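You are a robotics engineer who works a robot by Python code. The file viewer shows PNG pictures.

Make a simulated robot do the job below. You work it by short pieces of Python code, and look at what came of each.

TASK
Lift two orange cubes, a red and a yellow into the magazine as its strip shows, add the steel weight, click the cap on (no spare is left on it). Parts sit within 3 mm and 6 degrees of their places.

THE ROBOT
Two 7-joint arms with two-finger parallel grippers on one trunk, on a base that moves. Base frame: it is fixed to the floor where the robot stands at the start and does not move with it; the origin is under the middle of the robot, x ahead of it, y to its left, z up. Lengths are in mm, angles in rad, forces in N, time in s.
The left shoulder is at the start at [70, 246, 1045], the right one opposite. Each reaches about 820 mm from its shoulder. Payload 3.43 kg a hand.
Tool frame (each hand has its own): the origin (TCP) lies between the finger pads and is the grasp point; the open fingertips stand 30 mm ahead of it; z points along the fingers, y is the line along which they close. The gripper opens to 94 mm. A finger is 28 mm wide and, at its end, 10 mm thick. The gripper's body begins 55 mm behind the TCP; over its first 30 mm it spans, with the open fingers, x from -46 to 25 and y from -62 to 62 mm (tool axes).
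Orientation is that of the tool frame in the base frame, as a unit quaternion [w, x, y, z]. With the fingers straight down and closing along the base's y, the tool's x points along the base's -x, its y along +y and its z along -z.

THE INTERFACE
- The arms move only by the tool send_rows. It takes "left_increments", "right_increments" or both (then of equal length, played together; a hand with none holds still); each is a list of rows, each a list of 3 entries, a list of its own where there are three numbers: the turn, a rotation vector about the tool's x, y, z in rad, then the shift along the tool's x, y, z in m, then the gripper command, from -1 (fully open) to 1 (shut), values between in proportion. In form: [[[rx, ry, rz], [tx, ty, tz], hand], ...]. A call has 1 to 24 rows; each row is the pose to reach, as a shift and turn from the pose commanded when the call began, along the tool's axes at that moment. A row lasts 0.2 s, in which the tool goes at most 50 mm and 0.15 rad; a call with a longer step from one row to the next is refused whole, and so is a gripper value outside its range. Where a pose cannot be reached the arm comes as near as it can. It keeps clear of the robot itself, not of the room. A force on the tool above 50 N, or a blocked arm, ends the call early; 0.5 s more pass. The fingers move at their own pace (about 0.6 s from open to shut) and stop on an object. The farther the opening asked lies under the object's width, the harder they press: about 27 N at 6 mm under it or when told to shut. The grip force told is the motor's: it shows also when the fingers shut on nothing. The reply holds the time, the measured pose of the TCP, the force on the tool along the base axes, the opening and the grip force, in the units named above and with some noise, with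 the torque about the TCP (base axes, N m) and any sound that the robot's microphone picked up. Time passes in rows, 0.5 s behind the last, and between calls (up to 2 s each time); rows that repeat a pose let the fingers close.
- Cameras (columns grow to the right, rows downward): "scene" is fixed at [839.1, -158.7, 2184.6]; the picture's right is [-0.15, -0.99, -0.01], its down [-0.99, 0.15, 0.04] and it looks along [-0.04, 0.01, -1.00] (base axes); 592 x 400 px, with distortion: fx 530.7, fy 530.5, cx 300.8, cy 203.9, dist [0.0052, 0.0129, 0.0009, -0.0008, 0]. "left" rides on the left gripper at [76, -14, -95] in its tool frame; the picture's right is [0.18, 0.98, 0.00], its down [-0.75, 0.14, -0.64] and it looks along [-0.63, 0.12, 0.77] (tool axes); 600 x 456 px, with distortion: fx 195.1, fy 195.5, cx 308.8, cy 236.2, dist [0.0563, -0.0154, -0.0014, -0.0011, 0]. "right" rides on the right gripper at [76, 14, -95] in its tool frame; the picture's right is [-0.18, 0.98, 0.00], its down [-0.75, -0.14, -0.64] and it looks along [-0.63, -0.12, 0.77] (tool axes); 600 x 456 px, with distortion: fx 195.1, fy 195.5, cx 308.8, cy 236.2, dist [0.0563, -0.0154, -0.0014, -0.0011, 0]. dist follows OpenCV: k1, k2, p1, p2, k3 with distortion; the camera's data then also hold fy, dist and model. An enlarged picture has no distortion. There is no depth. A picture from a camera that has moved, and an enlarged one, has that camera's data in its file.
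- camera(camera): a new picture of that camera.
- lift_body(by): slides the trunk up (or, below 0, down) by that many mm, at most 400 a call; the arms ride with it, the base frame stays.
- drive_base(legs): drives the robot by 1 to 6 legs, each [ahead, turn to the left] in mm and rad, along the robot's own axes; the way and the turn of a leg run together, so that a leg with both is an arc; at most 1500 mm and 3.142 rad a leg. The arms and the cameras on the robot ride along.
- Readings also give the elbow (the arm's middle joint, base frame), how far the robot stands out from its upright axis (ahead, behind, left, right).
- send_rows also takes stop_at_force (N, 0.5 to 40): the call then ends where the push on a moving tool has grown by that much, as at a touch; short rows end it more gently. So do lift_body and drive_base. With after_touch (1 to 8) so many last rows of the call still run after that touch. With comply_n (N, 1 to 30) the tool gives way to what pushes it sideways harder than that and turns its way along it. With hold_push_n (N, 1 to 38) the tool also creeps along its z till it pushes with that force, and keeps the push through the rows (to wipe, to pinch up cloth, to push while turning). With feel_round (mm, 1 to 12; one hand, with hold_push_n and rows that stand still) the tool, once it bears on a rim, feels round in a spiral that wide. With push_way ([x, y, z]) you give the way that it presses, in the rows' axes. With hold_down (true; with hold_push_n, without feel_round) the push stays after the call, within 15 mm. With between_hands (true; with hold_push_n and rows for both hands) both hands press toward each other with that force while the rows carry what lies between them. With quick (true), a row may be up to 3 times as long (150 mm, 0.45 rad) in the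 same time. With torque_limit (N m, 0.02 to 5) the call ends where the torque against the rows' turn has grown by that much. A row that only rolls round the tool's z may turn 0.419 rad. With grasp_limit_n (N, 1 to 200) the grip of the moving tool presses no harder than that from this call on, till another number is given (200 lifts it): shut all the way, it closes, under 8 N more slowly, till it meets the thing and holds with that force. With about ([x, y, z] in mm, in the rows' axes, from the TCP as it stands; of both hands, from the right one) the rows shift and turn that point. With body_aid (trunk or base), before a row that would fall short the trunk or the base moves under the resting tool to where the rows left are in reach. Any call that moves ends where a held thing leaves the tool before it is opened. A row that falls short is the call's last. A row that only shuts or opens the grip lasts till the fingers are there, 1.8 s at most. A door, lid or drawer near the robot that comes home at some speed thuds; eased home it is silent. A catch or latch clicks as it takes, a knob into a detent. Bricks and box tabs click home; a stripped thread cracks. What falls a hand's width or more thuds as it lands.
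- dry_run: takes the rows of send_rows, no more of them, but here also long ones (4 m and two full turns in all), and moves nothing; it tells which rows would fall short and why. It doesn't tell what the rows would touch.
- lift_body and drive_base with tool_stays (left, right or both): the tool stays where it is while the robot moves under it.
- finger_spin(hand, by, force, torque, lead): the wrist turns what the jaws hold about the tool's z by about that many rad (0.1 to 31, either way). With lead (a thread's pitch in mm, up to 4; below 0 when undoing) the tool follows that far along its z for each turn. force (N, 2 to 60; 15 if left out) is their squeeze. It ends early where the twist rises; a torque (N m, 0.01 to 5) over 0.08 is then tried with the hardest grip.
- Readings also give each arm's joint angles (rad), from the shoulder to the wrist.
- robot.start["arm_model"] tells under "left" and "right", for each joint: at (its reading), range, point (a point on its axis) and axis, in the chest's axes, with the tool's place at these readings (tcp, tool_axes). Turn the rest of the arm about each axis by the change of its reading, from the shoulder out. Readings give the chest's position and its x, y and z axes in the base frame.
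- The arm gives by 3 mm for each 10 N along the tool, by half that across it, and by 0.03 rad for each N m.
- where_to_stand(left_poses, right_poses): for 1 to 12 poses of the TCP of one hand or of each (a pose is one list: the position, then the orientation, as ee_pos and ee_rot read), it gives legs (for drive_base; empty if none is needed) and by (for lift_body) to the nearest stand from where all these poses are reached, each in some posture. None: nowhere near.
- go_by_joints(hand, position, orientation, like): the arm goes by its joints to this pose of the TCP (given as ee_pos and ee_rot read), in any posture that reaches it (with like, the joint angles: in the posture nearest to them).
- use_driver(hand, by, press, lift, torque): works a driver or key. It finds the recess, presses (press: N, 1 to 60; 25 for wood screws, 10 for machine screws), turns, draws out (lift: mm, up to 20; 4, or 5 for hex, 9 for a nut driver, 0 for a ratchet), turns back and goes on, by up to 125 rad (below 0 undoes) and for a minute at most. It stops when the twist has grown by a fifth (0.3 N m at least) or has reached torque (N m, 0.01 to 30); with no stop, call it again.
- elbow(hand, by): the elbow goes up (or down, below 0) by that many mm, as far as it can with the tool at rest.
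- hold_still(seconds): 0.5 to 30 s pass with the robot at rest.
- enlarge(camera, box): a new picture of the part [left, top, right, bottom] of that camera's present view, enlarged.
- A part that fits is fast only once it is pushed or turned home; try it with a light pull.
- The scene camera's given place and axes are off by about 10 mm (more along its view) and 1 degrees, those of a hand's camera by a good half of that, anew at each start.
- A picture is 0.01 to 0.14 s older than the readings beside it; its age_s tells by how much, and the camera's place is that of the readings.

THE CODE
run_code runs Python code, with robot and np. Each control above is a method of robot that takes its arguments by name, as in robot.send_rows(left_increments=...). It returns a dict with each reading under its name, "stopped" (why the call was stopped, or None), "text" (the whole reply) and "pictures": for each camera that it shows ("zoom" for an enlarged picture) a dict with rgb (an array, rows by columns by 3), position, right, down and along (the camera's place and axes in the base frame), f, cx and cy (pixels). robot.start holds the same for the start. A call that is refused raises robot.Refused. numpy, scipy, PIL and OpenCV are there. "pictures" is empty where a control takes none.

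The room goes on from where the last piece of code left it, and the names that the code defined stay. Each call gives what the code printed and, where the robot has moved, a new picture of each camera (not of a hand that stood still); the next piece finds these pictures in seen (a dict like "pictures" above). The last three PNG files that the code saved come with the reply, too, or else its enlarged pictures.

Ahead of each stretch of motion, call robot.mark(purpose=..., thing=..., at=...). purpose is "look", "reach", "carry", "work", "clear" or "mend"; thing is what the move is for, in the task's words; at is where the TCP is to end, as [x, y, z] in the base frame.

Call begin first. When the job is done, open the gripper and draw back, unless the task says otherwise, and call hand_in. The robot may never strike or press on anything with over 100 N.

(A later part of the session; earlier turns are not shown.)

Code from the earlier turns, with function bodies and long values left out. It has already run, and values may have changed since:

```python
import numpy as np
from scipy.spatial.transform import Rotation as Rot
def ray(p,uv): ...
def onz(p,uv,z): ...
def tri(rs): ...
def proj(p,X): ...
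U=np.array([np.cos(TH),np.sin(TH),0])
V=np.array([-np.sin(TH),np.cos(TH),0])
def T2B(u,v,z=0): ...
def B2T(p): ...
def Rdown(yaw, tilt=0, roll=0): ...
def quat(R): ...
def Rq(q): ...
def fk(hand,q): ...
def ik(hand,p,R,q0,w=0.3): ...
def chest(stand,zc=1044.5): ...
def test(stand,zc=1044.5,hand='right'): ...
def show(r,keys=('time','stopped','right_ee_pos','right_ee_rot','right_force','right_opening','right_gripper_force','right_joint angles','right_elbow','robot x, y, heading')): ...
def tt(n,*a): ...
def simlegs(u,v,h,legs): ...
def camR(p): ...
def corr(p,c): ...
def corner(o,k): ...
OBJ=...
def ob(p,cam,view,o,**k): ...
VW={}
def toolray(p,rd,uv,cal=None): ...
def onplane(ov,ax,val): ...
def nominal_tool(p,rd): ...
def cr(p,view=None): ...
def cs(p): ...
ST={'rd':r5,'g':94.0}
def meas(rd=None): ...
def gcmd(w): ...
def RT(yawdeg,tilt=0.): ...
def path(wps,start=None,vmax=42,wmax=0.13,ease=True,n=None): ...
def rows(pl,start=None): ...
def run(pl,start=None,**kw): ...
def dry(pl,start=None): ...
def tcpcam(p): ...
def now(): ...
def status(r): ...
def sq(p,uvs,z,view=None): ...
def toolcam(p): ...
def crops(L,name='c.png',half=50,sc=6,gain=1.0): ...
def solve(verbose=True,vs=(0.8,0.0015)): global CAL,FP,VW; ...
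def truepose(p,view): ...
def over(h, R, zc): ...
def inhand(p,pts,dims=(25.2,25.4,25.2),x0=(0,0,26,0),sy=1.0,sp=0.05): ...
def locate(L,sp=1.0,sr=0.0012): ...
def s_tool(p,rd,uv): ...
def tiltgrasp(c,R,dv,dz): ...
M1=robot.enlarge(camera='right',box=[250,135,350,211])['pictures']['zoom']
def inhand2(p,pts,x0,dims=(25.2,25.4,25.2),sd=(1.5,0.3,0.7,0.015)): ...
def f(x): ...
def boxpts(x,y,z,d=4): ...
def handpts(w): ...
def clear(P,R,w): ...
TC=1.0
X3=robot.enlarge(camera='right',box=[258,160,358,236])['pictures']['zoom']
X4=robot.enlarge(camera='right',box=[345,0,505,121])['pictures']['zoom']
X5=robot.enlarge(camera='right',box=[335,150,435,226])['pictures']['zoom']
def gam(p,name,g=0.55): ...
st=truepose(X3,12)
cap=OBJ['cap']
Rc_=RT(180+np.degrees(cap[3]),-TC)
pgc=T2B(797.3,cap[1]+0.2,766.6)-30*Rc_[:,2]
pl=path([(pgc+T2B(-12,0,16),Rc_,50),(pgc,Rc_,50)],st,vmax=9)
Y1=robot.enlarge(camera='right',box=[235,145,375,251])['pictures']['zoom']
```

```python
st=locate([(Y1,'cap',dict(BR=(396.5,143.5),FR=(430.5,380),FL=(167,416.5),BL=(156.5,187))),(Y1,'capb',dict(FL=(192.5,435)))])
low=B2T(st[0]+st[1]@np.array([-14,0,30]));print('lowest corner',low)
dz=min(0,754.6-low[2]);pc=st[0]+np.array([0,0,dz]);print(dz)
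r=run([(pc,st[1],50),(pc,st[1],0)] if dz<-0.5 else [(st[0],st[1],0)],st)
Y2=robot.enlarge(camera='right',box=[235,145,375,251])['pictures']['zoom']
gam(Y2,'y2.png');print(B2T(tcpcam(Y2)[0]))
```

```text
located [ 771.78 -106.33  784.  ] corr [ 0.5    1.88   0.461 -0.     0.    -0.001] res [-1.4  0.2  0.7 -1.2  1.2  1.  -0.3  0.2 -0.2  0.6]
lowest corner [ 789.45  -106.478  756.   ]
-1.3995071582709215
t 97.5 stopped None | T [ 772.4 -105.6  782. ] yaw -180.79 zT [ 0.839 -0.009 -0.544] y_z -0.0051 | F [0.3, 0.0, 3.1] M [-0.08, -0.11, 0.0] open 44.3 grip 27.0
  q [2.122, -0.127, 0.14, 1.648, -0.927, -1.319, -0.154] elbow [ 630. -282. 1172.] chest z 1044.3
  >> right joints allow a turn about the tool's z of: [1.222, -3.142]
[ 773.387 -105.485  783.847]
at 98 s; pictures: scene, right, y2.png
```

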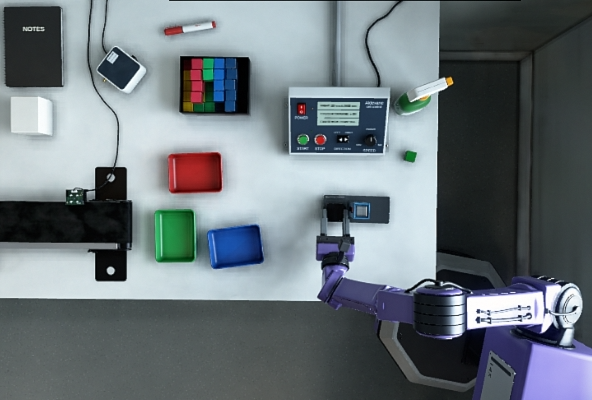

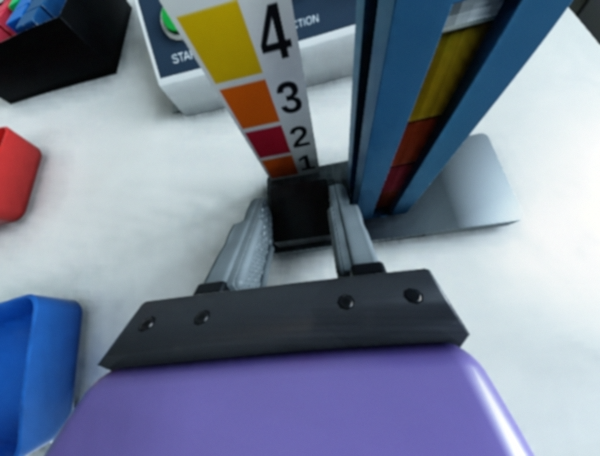

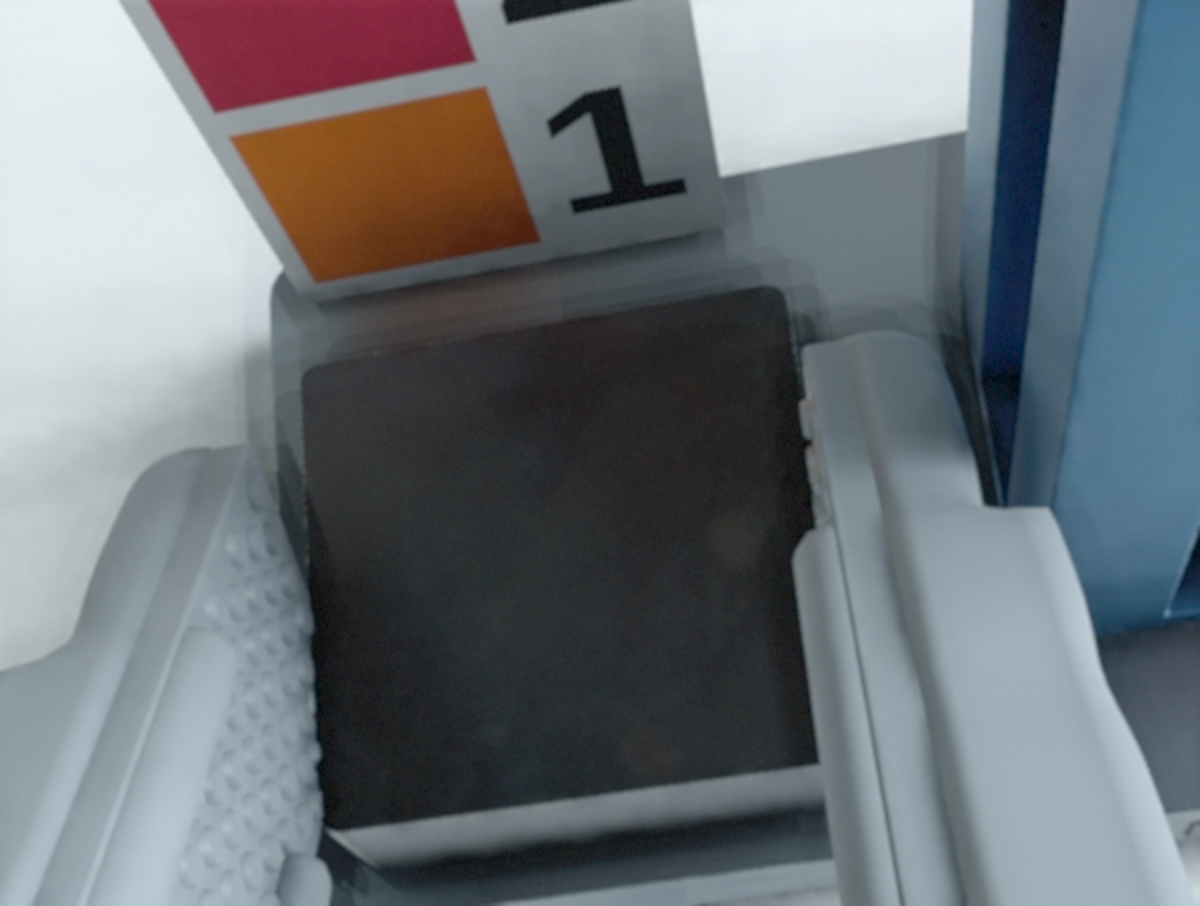

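```python
capdims=(44.6,44.6,13.3)
e6=st[1].T@(T2B(cap[0],cap[1],759.65)-(st[0]+np.array([0,0,-0.9])));print('expected',e6)
h6=inhand2(Y2,[((1,1,-1),(391.5,141)),((1,-1,-1),(151,185)),((-1,-1,-1),(162.5,415.5)),((-1,-1,1),(189,434))],np.r_[e6[0],0,e6[2],-0.995],dims=capdims,sd=(1.0,0.3,0.7,0.005))
st=(pc,st[1])
robot.mark(purpose='carry',thing='cap',at=T2B(780,-164.7,906).tolist())
pl=path([(pc+T2B(-1,0.5,12),st[1],0),(pc+T2B(-10,2,40),st[1],0)],st,vmax=16)
r=run(pl,st)
Y3=robot.enlarge(camera='right',box=[235,145,375,251])['pictures']['zoom']
gam(Y3,'y3.png');print(B2T(tcpcam(Y3)[0]))
```

```text
expected [-6.343  0.608 33.494]
in hand [-6.37  0.02 33.62] pitch -0.994 res [ 0.8  0.8  1.1 -1.   0.4  0.3 -2.5 -0.1]
t 99.0 stopped None | T [ 761.6 -104.6  820.7] yaw -180.69 zT [ 0.835 -0.008 -0.55 ] y_z -0.0035 | F [-0.2, 0.7, 0.7] M [0.01, 0.01, 0.01] open 44.3 grip 26.8
  q [2.231, -0.119, 0.182, 1.691, -0.873, -1.368, -0.195] elbow [ 629. -299. 1201.] chest z 1045.8
  >> right joints allow a turn about the tool's z of: [1.047, -3.142]
[ 762.159 -103.606  822.651]
at 99 s; pictures: scene, right, y3.png
```

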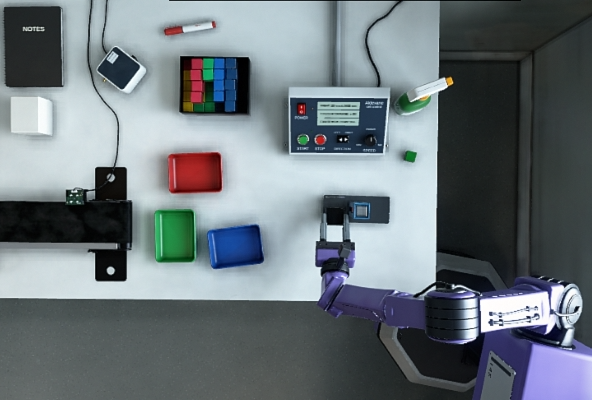

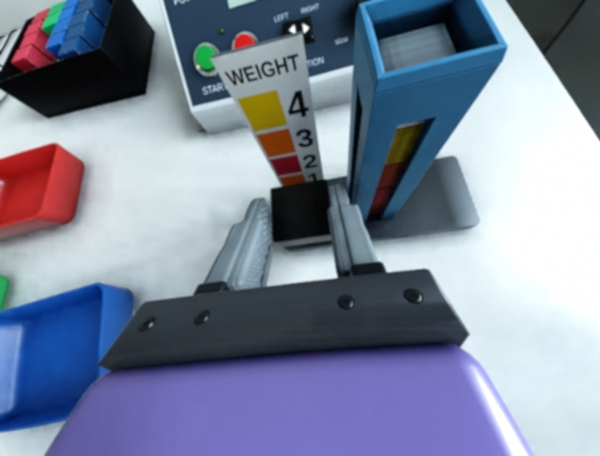

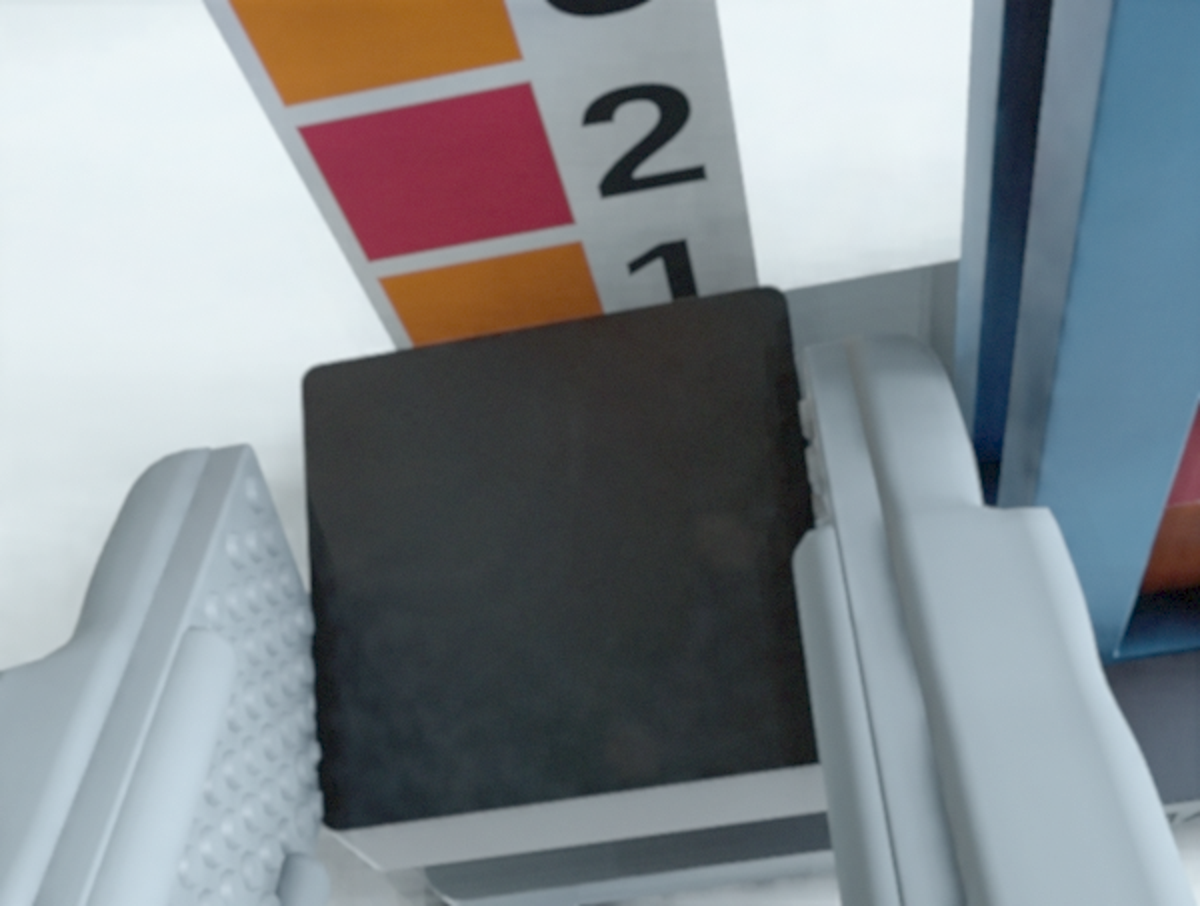

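```python
Z1=robot.enlarge(camera='right',box=[345,0,525,137])['pictures']['zoom']
Z2=robot.enlarge(camera='right',box=[340,110,500,231])['pictures']['zoom']
print(B2T(tcpcam(Z1)[0]))
for n in ['mag','mago','magi']: print(n,{k:proj(cr(Z1),corner(OBJ[n],k))[0].round().tolist() for k in ['FR','FL','BL','BR']})
for n in ['magb']: print(n,{k:proj(cr(Z2),corner(OBJ[n],k))[0].round().tolist() for k in ['FR','FL']})
gam(Z1,'z1.png',0.8);gam(Z2,'z2.png',0.7)
```

```text
[ 762.159 -103.606  822.651]
mag {'FR': [542.0, 174.0], 'FL': [121.0, 269.0], 'BL': [54.0, 31.0], 'BR': [407.0, -65.0]}
mago {'FR': [521.0, 226.0], 'FL': [108.0, 316.0], 'BL': [44.0, 74.0], 'BR': [391.0, -18.0]}
magi {'FR': [512.0, 165.0], 'FL': [137.0, 252.0], 'BL': [74.0, 37.0], 'BR': [394.0, -49.0]}
magb {'FR': [209.0, 408.0], 'FL': [57.0, 430.0]}
at 99 s; pictures: z1.png, z2.png
```

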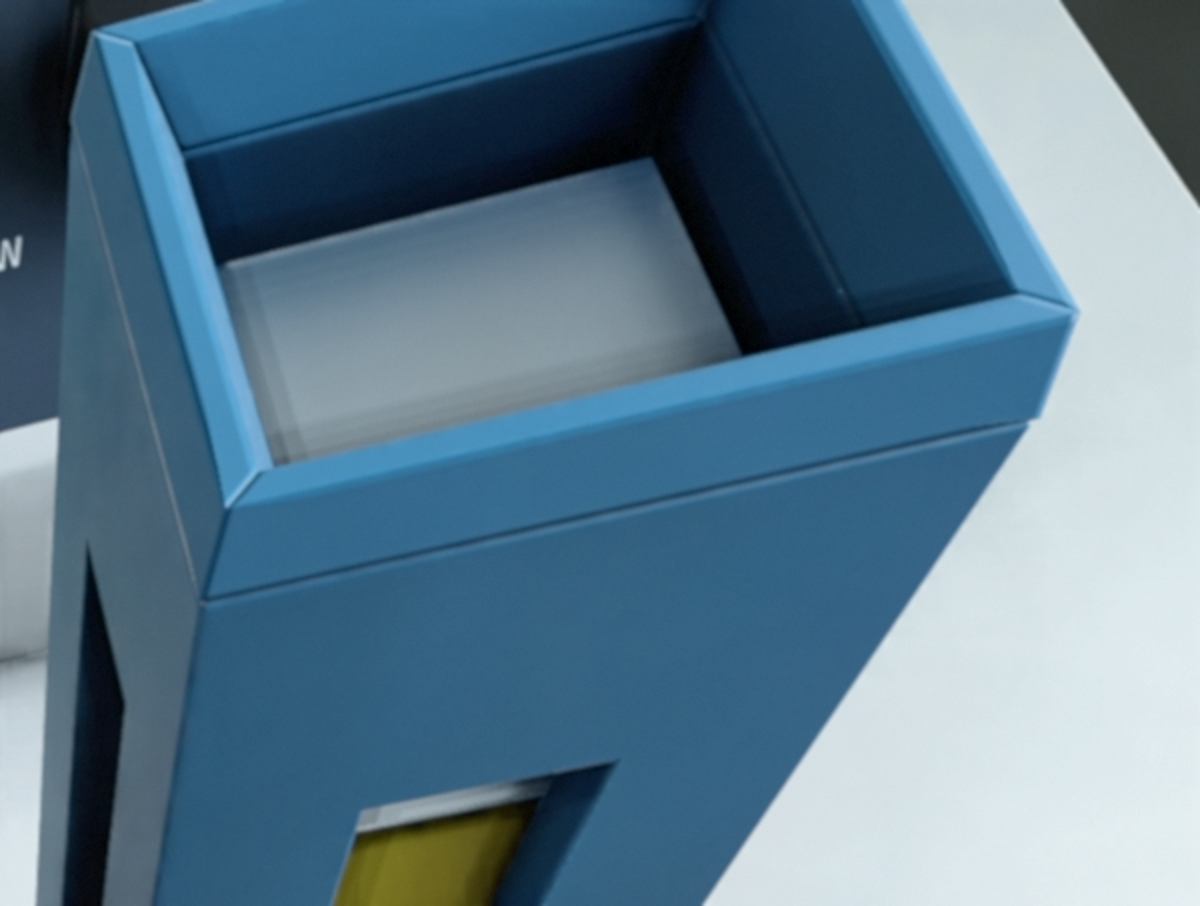

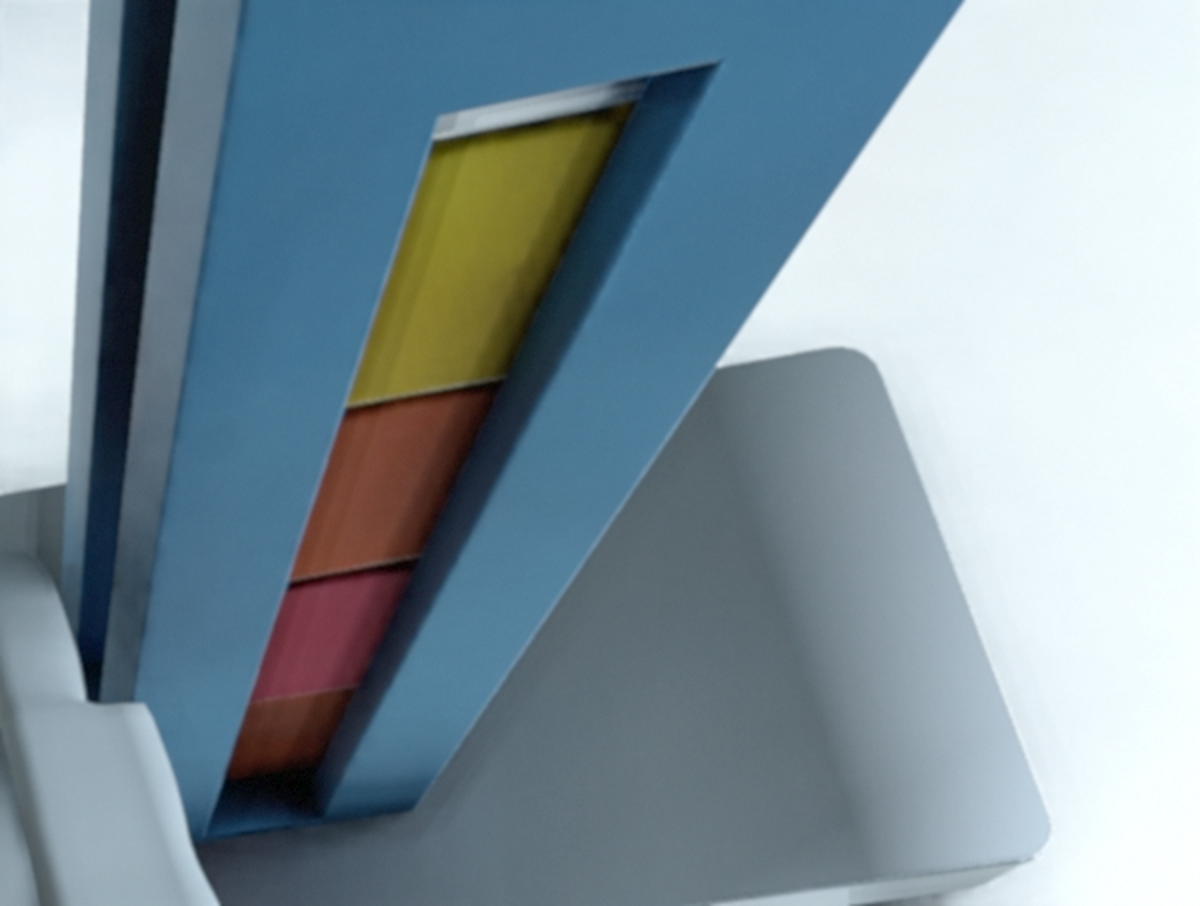

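```python
ob(Z1,'r',14,'mag',FR=(539,156.5),FL=(114,253.5),BL=(48,16.5));ob(Z1,'r',14,'magi',FR=(508.5,146.5),FL=(131,235.5),BL=(67.5,21));ob(Z1,'r',14,'mago',FR=(520,208.5),FL=(101.5,300.5),BL=(35,60.5))
ob(Z2,'r',14,'magb',FR=(207,405))
ob(Y1,'r',15,'cap',BR=(396.5,143.5),FR=(430.5,380),FL=(167,416.5),BL=(156.5,187));ob(Y1,'r',15,'capb',FL=(192.5,435))
solve(vs=(1.0,0.0015));print(VW[14],VW[12],VW[15])
m=OBJ['mag'];cap=OBJ['cap']
def onfront(p,view,uv):
    o,v=ray(cr(p,view),uv);n=T2B(np.cos(m[3]),np.sin(m[3]));p0=T2B(m[0],m[1])-n*OBJ['magb'][4]/2
    return o+v*((p0-o)@n)/(v@n)
SL={'TL':[onfront(Z1,14,(180,405)),onfront(X4,12,(153.5,301.5))],'TR':[onfront(Z1,14,(309.5,379.5)),onfront(X4,12,(296,269.5))]}
for k in SL: print(k,[B2T(x).round(1) for x in SL[k]])
s15=truepose(Y1,15);e6=s15[1].T@(T2B(cap[0],cap[1],cap[2]-6.65)-(s15[0]+np.array([0,0,-0.9])));print('expected',e6)
h6=inhand2(Y3,[((1,1,-1),(391.5,141)),((1,-1,-1),(151,185)),((-1,-1,-1),(162,415.5)),((-1,-1,1),(189,435))],np.r_[e6[0],0,e6[2],-0.995],dims=capdims,sd=(1.0,0.3,0.7,0.005))
Rm6=RT(180+np.degrees(m[3]),h6[3])
st=truepose(Z1,14);print(B2T(st[0]))
pl=path([(T2B(757,-103,880),Rc_,0),(T2B(762,-115,932),Rm6,0),(T2B(774,-148,940),Rm6,0),(over(h6,Rm6,m[2]+6.65+19),Rm6,0)],st,vmax=25)
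for p in pl: print(B2T(p[0]).round(),B2T(p[0]+p[1]@h6[:3]).round(),clear(p[0],p[1],44.3)['tip'],clear(p[0],p[1],44.3)['finger'])
dry(pl,st)
```

```text
cal {'r': array([ 6.712, -0.573, -0.266,  0.002, -0.002, -0.002]), 's': array([ 9.109,  3.919, 24.986,  0.021, -0.005, -0.009])} sd [0.227 0.406 1.066 0.001 0.001 0.002] FP [ 13.991  47.741  29.157 -45.06 ]
mag [ 804.5 -164.5  887.1] yaw -0.7 size 36.1 sd [0.4 0.6 0.9]
magb [ 804.7 -164.6  753.2] yaw -0.8 size 37.6 sd [0.5 0.6 0.9]
yel [ 823.7 -234.4  778.3] yaw -0.9 size 25.5 sd [0.5 0.6 1. ]
steel [ 784.2 -214.1  772. ] yaw -0.7 size 26.1 sd [0.5 0.6 1. ]
o1 [ 764.  -299.1  766. ] yaw -12.5 size 25.3 sd [0.6 0.7 0.9]
red [694.9 -74.7 766.1] yaw -18.9 size 25.3 sd [0.5 0.6 0.9]
cap [ 796.8 -107.   766.6] yaw -0.5 size 44.7 sd [0.5 0.6 0.9]
far [1197.9 -300.1  766.1] yaw 7.1 size 25.2 sd [1.  1.3 0.9]
o1b [ 764.  -299.1  740.7] yaw -12.5 size 25.3 sd [0.6 0.7 1. ]
magi [ 804.5 -164.5  887.1] yaw -0.7 size 32.5 sd [0.4 0.6 0.9]
mago [ 804.5 -164.5  883.2] yaw -0.7 size 37.7 sd [0.4 0.6 0.9]
magw [ 804.5 -164.5  883.3] yaw -0.7 size 27.5 sd [0.4 0.6 1. ]
capb [ 796.8 -107.1  753.3] yaw -0.5 size 44.6 sd [0.5 0.6 1. ]
farb [1197.9 -300.1  740.9] yaw 7.1 size 25.2 sd [1.  1.3 0.9]
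rms 0.9968726226888244 fingers [[0.0, 0.4], [1.1, 0.9], [-0.3, -3.1], [2.6, -0.1], [0.1, -1.3], [-1.7, 0.3]]
(5, 'cap', 'FL') [ 4.4 -0.5]
(6, 'magb', 'FR') [-3.3 -4.9]
(10, 'cap', 'BL') [-5.3 -3.1]
[0.63 0.31 0.47 0.   0.   0.  ] [ 0.871  1.314  0.069  0.    -0.    -0.   ] [ 0.253  1.247  0.215 -0.    -0.    -0.001]
TL [array([ 785.8, -157. ,  867.4]), array([ 785.8, -157. ,  867.2])]
TR [array([ 785.6, -171.5,  867.3]), array([ 785.6, -171.6,  867.3])]
expected [-6.584  0.544 33.341]
in hand [-6.57 -0.03 33.33] pitch -0.995 res [ 0.9  1.   1.1 -0.8  0.8  0.6 -2.5 -0.8]
[ 761.981 -104.159  822.033]
[ 761. -104.  827.] [ 785. -104.  804.] (9.2, 'mag') (16.0, 'mag')
[ 759. -103.  843.] [ 784. -103.  819.] (9.9, 'mag') (18.1, 'mag')
[ 757. -103.  863.] [ 782. -103.  840.] (10.2, 'mag') (19.7, 'mag')
[ 757. -103.  884.] [ 782. -103.  860.] (10.1, 'mag') (22.1, 'mag')
[ 758. -106.  908.] [ 783. -106.  884.] (8.6, 'mag') (33.6, 'mag')
[ 761. -112.  928.] [ 785. -112.  904.] (15.3, 'mag') (43.0, 'mag')
[ 765. -123.  936.] [ 789. -124.  912.] (22.1, 'mag') (46.4, 'mag')
[ 773. -145.  940.] [ 797. -145.  916.] (25.8, 'mag') (45.8, 'mag')
[ 778. -159.  938.] [ 803. -160.  914.] (24.0, 'mag') (42.1, 'mag')
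[ 780. -164.  936.] [ 804. -165.  913.] (22.5, 'mag') (40.0, 'mag')
10 rows; dry: every row is in reach
at 99 s; pictures: scene
```

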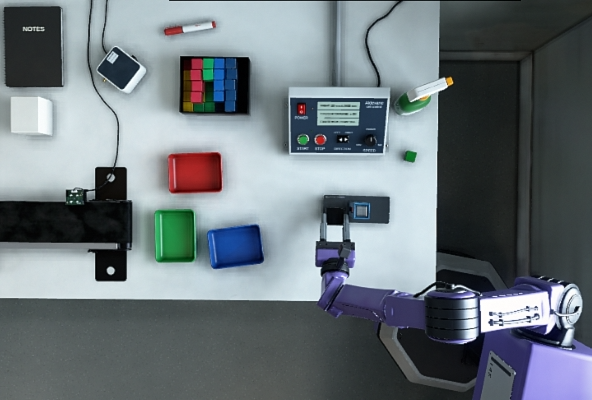

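```python
pl=path([(T2B(755,-99,880),Rc_,0),(T2B(759,-107,932),Rm6,0),(T2B(773,-145,943),Rm6,0),(over(h6,Rm6,m[2]+6.65+19),Rm6,0)],st,vmax=25)
print([clear(p[0],p[1],44.3)['tip'][0] for p in pl])
r=run(pl,st)
```

```text
[10.0, 12.4, 14.0, 14.0, 14.5, 20.4, 25.4, 28.9, 24.9, 22.5]
t 101.4 stopped None | T [ 779.2 -165.5  936.5] yaw -180.65 zT [ 0.841 -0.011 -0.542] y_z 0.0029 | F [0.9, 0.2, -0.6] M [0.0, 0.0, 0.0] open 44.3 grip 27.1
  q [2.663, -0.003, 0.208, 2.028, -0.838, -1.428, -0.288] elbow [ 647. -384. 1290.] chest z 1045.5
  >> right joints allow a turn about the tool's z of: [1.222, -3.491]
at 101 s; pictures: scene, right
```

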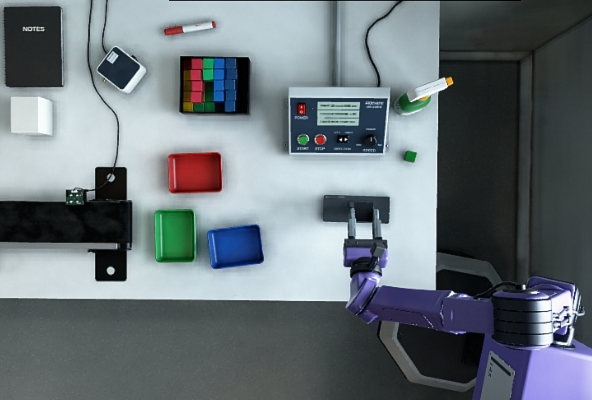

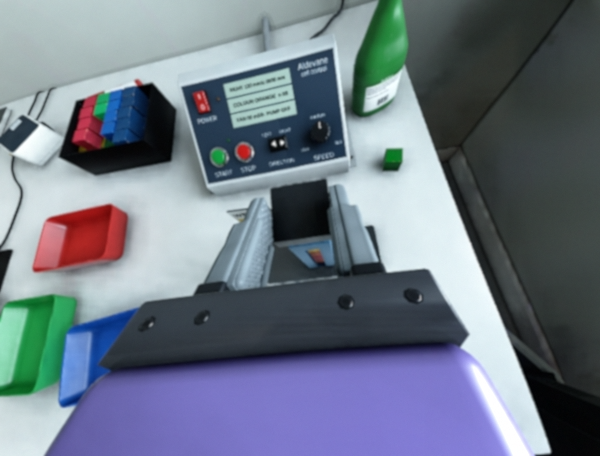

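```python
AA1=robot.enlarge(camera='right',box=[235,165,385,279])['pictures']['zoom']
AA2=robot.enlarge(camera='scene',box=[325,185,405,239])['pictures']['zoom']
print(B2T(tcpcam(AA1)[0]))
for n in ['mag','mago','magi','magb']: print(n,{k:proj(cr(AA1),corner(OBJ[n],k))[0].round().tolist() for k in ['FR','FL']})
SLm={k:np.mean(v,0) for k,v in SL.items()}
print({k:proj(cr(AA1),x)[0].round().tolist() for k,x in SLm.items()})
gam(AA1,'aa1.png',0.7);gam(AA2,'aa2.png',0.7)
```

```text
[ 779.274 -164.583  935.878]
mag {'FR': [378.0, 299.0], 'FL': [216.0, 321.0]}
mago {'FR': [383.0, 306.0], 'FL': [217.0, 329.0]}
magi {'FR': [369.0, 292.0], 'FL': [223.0, 312.0]}
magb {'FR': [399.0, 395.0], 'FL': [301.0, 407.0]}
{'TL': [279.0, 337.0], 'TR': [338.0, 330.0]}
at 101 s; pictures: aa1.png, aa2.png
```

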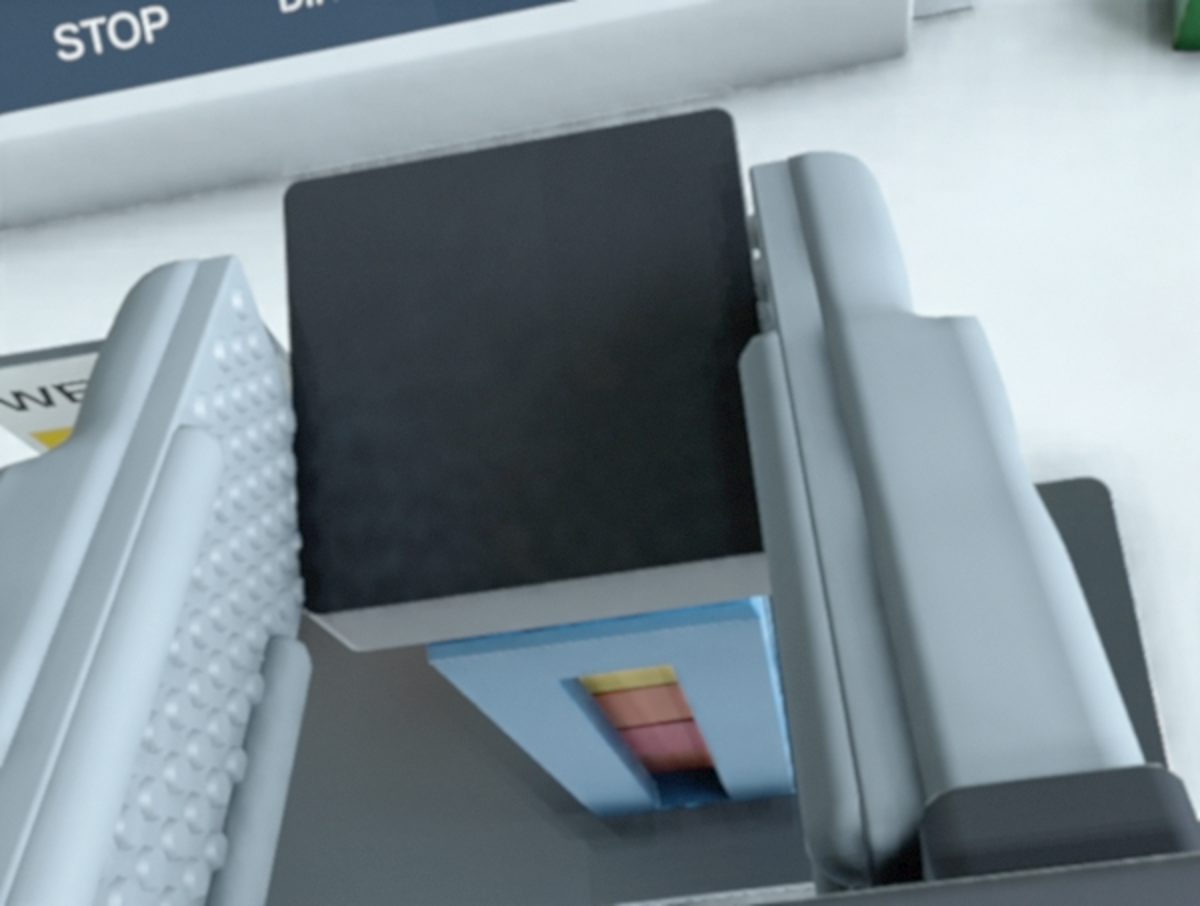

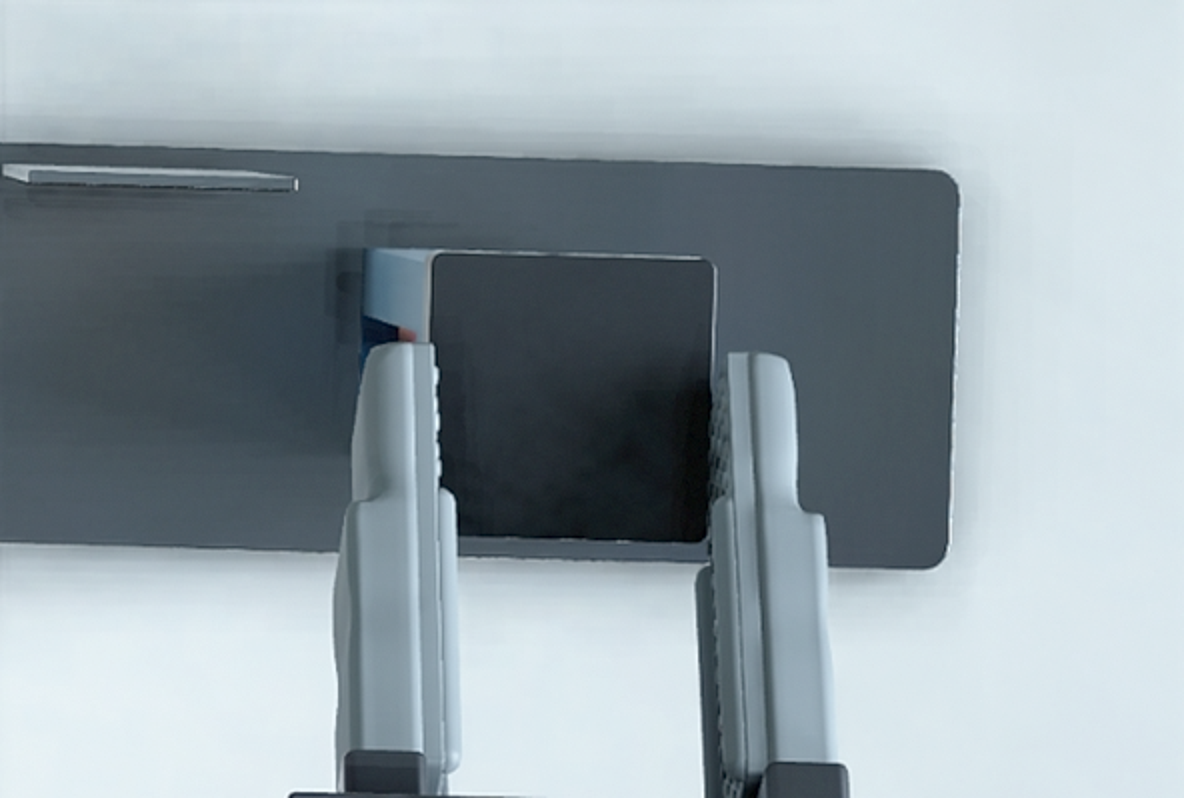

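```python
st=locate([(AA1,'mago',dict(FL=(214,329.5),FR=(380.5,307))),(AA1,'mag',dict(FR=(375.5,299))),(AA1,'magb',dict(FL=(298.5,407)))])
cc=B2T(st[0]+st[1]@h6[:3]);print('cap centre - tube',cc-m[:3])
Rcap=st[1]@Rot.from_euler('y',h6[3]).as_matrix();print('cap down axis',B2T(Rcap[:,2]),'yaw',np.degrees(np.arctan2(Rcap[:,0]@V,Rcap[:,0]@U)),np.degrees(m[3]))
zt=cc[2]+6.65
P=[B2T(onz(cs(AA2),uv,zt)) for uv in [(216.5,126.5),(358,129.5),(354.5,271.5)]]
print(np.array(P),'scene centre - tube',(P[0]+P[2])/2-m[:3],'yaw',np.degrees(np.arctan2(*(P[1]-P[2])[[1,0]])))
```

```text
located [ 779.35 -165.13  935.67] corr [ 0.518 -0.099  0.155 -0.     0.    -0.   ] res [ 0.2 -0.5 -0.3 -0.  -0.3  0.3  1.1  0.2]
cap centre - tube [-0.588 -0.894 25.097]
cap down axis [ 0.007 -0.002 -1.   ] yaw -0.5672862822458072 -0.7284667949818211
[[ 825.768 -143.397  918.843]
 [ 825.616 -188.076  918.843]
 [ 780.682 -187.904  918.843]] scene centre - tube [-1.258 -1.148 31.747] yaw -0.21928317822472754
at 101 s; pictures: none, as the robot has not moved
```

```python
st=(st[0]+T2B(-0.3,-0.1,0),st[1])
Rm6=RT(180+np.degrees(m[3])-0.1,h6[3]+0.002)
pe=over(h6,Rm6,m[2]+6.65+1.5)
pl=path([(pe+[0,0,8],Rm6,0),(pe,Rm6,0)],st,vmax=6)
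r=run(pl,st,stop_at_force=4)
```

```text
t 102.8 stopped None | T [ 781.1 -164.1  919.9] yaw -180.49 zT [ 0.836 -0.009 -0.549] y_z 0.0029 | F [-1.3, -0.8, 0.4] M [0.01, 0.01, 0.01] open 44.3 grip 26.8
  q [2.62, -0.012, 0.197, 2.019, -0.86, -1.398, -0.269] elbow [ 647. -376. 1283.] chest z 1045.5
  >> right joints allow a turn about the tool's z of: [1.222, -3.491]
at 103 s; pictures: scene, right
```

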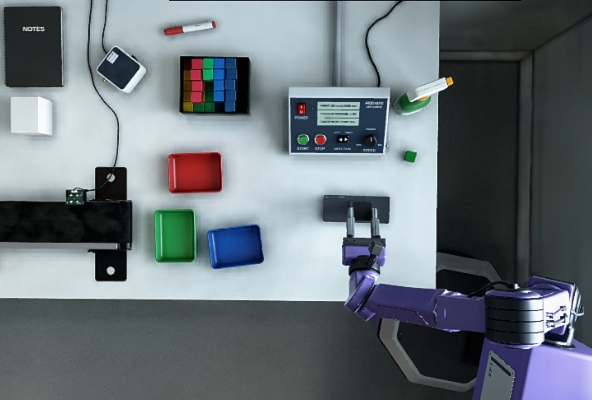

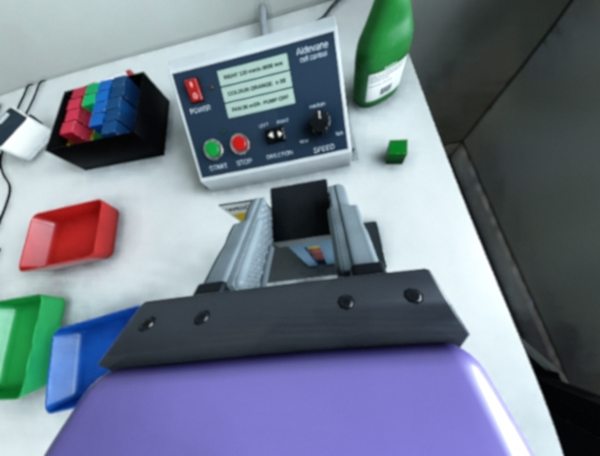

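```python
AB1=robot.enlarge(camera='right',box=[260,215,360,291])['pictures']['zoom']
AB2=robot.enlarge(camera='scene',box=[340,192,390,226])['pictures']['zoom']
print(B2T(tcpcam(AB1)[0]))
for n in ['mago','magb']: print(n,{k:proj(cr(AB1),corner(OBJ[n],k))[0].round().tolist() for k in ['FR','FL']})
print({k:proj(cr(AB1),x)[0].round().tolist() for k,x in SLm.items()})
print({k:proj(cs(AB2),corner([m[0],m[1],m[2]+14.8,m[3],44.6],k))[0].round().tolist() for k in ['BL','BR','FR']})
gam(AB1,'ab1.png',0.7);gam(AB2,'ab2.png',0.7)
```

```text
[ 782.137 -162.46   921.846]
mago {'FR': [437.0, 151.0], 'FL': [167.0, 188.0]}
magb {'FR': [456.0, 292.0], 'FL': [302.0, 310.0]}
{'TL': [268.0, 202.0], 'TR': [364.0, 189.0]}
{'BL': [157.0, 111.0], 'BR': [379.0, 118.0], 'FR': [371.0, 338.0]}
at 103 s; pictures: ab1.png, ab2.png
```

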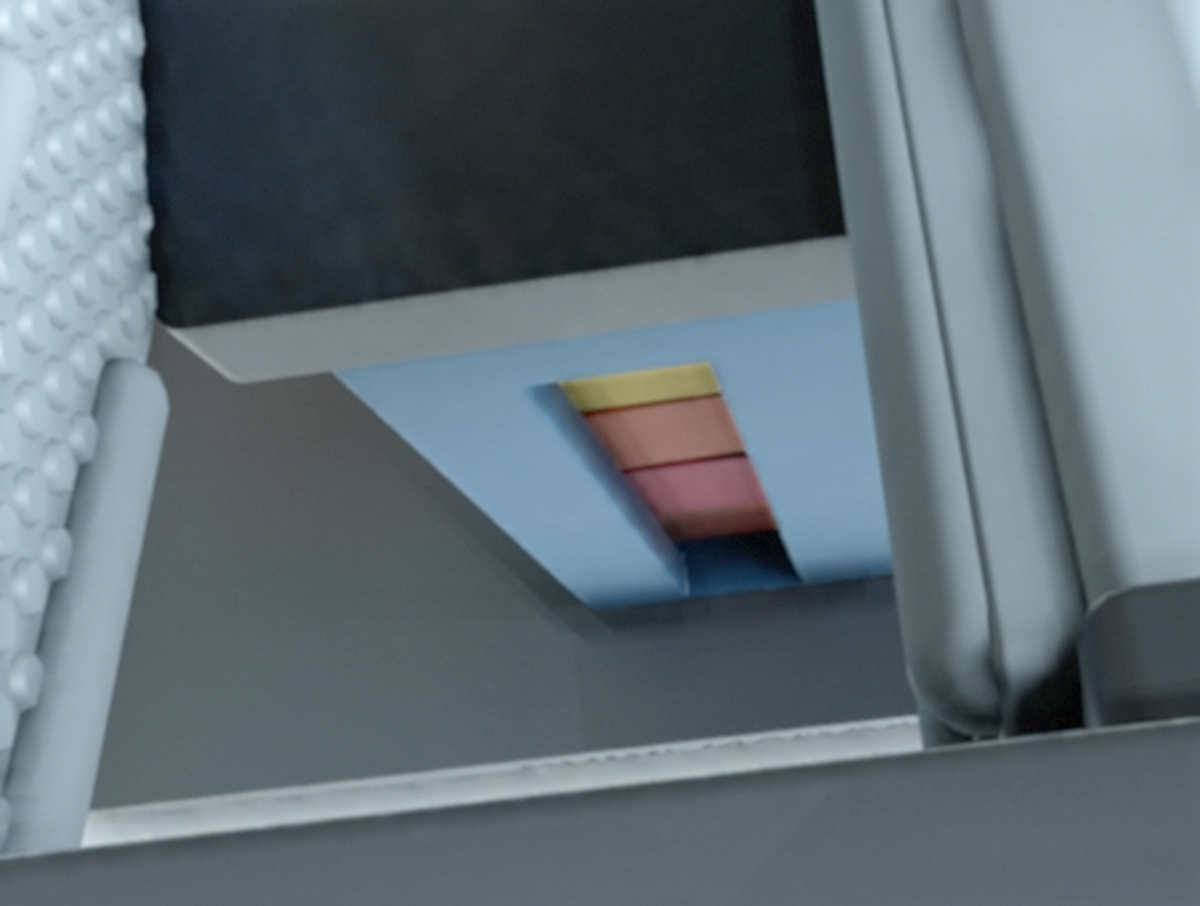

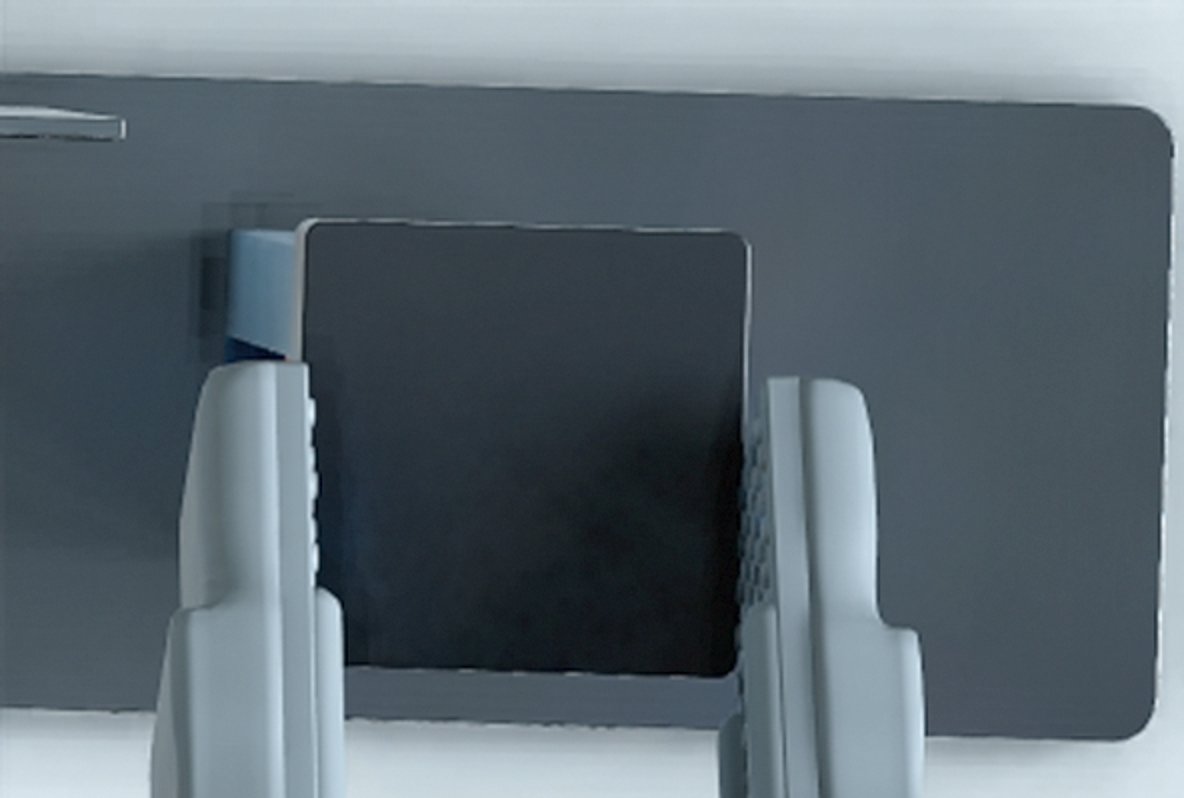

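```python
for k in SLm:
    x=B2T(SLm[k]);OBJ['slot'+k]=np.r_[x,0,0]
st=locate([(AB1,'slotTL',dict(C=(263.5,194))),(AB1,'slotTR',dict(C=(355.5,181))),(AB1,'magb',dict(FL=(296,304.5)))])
cc=B2T(st[0]+st[1]@h6[:3]);off=cc-m[:3];print('cap centre - tube',off)
du=-0.5*(off[0]+0.0);dv=-0.5*(off[1]+0.85);print(du,dv)
p0=st[0]+T2B(du,dv,0)
robot.mark(purpose='work',thing='cap',at=(p0+[0,0,-13]).tolist())
pl=[(p0+np.array([0,0,-d]),st[1],0) for d in [0.5,2,4,6,8,10,12,14,16,18]]
r=run(pl,st,stop_at_force=10)
print(B2T(tcpcam(robot.camera(camera='right')['pictures']['right'])[0]))
```

```text
located [ 780.78 -163.27  921.84] corr [ 0.859  1.117 -0.488 -0.     0.001 -0.   ] res [-2.1 -0.   1.3  0.2  1.8  0.3]
cap centre - tube [ 0.64   0.88  11.055]
-0.3198773485284505 -0.8650738096045842
t 105.3 stopped stopped in row 10 (right hand): the force on the tool changed by as much as was asked; the commanded pose now lies on the row's line, as far along as the tool got | T [ 779.9 -164.7  908.2] yaw -180.59 zT [ 0.839 -0.007 -0.543] y_z -0.0032 | F [-0.1, -1.2, -0.7] M [0.04, -0.19, 0.0] open 44.3 grip 27.1
  q [2.59, -0.033, 0.188, 2.021, -0.88, -1.372, -0.239] elbow [ 643. -367. 1275.] chest z 1045.3
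  >> right joints allow a turn about the tool's z of: [1.047, -3.491]
  >> heard: snap
  >> stopped in row 10 (right hand): the force on the tool changed by as much as was asked; the commanded pose now lies on the row's line, as far along as the tool got
[ 782.404 -162.702  909.222]
at 105 s; pictures: scene, right
```

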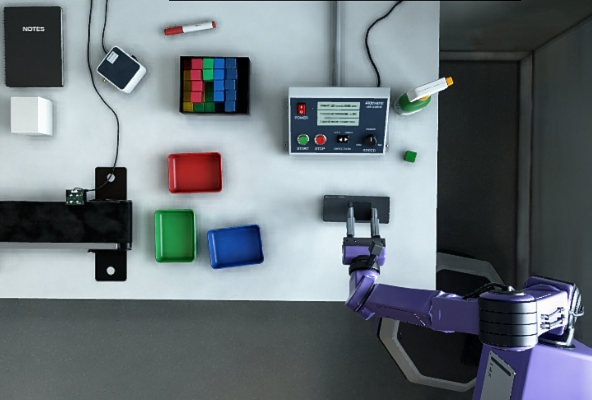

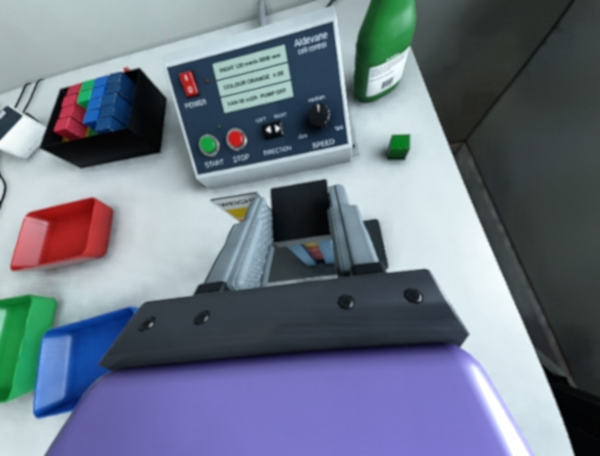

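```python
AC0=robot.enlarge(camera='scene',box=[340,192,390,226])['pictures']['zoom']
st=meas();robot.mark(purpose='work',thing='cap',at=(st[0]+[0,0,2]).tolist())
pl=[(st[0]+np.array([0,0,d]),st[1],0) for d in np.arange(0.4,3.7,0.4)]
r=run(pl,st,stop_at_force=3)
AC1=robot.enlarge(camera='right',box=[235,165,385,279])['pictures']['zoom']
AC2=robot.enlarge(camera='scene',box=[340,192,390,226])['pictures']['zoom']
print(B2T(tcpcam(AC1)[0]))
```

```text
t 106.7 stopped stopped in row 4 (right hand): the force on the tool changed by as much as was asked; the commanded pose now lies on the row's line, as far along as the tool got | T [ 780.7 -164.2  908.5] yaw -180.59 zT [ 0.837 -0.007 -0.547] y_z -0.0028 | F [-1.4, -1.6, -1.6] M [0.04, -0.07, -0.03] open 44.3 grip 27.2
  q [2.592, -0.028, 0.187, 2.023, -0.883, -1.368, -0.243] elbow [ 643. -367. 1275.] chest z 1045.5
  >> right joints allow a turn about the tool's z of: [1.047, -3.491]
  >> stopped in row 4 (right hand): the force on the tool changed by as much as was asked; the commanded pose now lies on the row's line, as far along as the tool got
[ 782.321 -163.531  909.858]
at 107 s; pictures: scene, 230_zoom.png, 232_zoom.png, 233_zoom.png
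```

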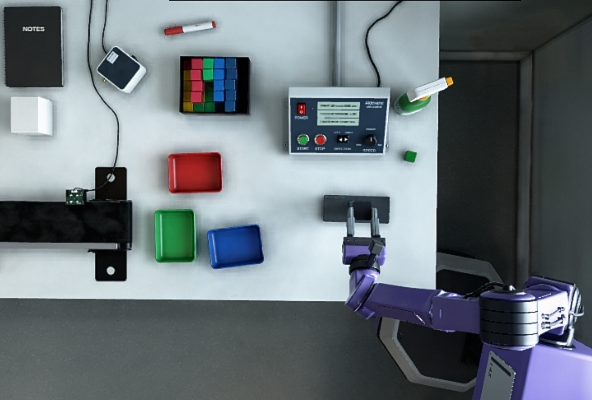

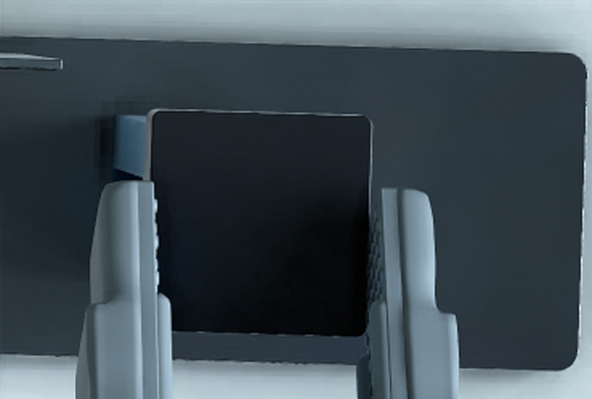

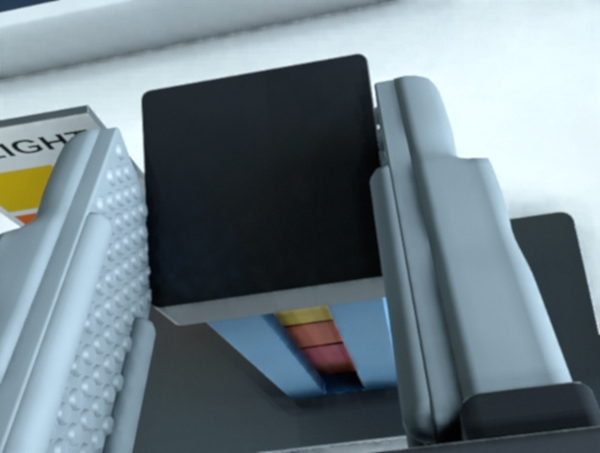

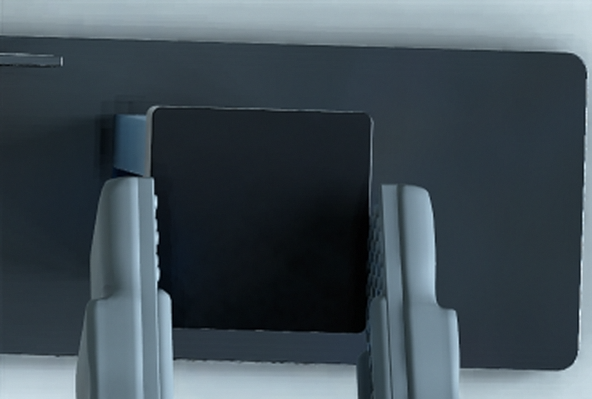

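```python
st=meas();p0=st[0]+np.array([0,0,-1.2])
pend=T2B(680,-175,975)
robot.mark(purpose='clear',thing='cap',at=pend.tolist())
pl=[(p0,st[1],0),(p0,st[1],62),(p0,st[1],62)];ST['g']=62
pl+=path([(p0+T2B(-30,0,20),st[1],72),(pend,RT(179,-1.0),94)],(p0,st[1]),vmax=30)
dry(pl,st)
r=run(pl,st)
```

```text
10 rows; dry: every row is in reach
t 109.5 stopped None | T [ 678.3 -176.6  974.9] yaw -181.17 zT [ 0.839 -0.019 -0.544] y_z 0.0029 | F [-0.5, 0.6, -0.5] M [0.03, 0.04, 0.0] open 91.7 grip 0.0
  q [2.775, -0.138, 0.431, 1.995, -0.499, -1.632, -0.239] elbow [ 598. -412. 1304.] chest z 1045.3
  >> right joints allow a turn about the tool's z of: [0.524, -3.665]
at 109 s; pictures: scene, right
```

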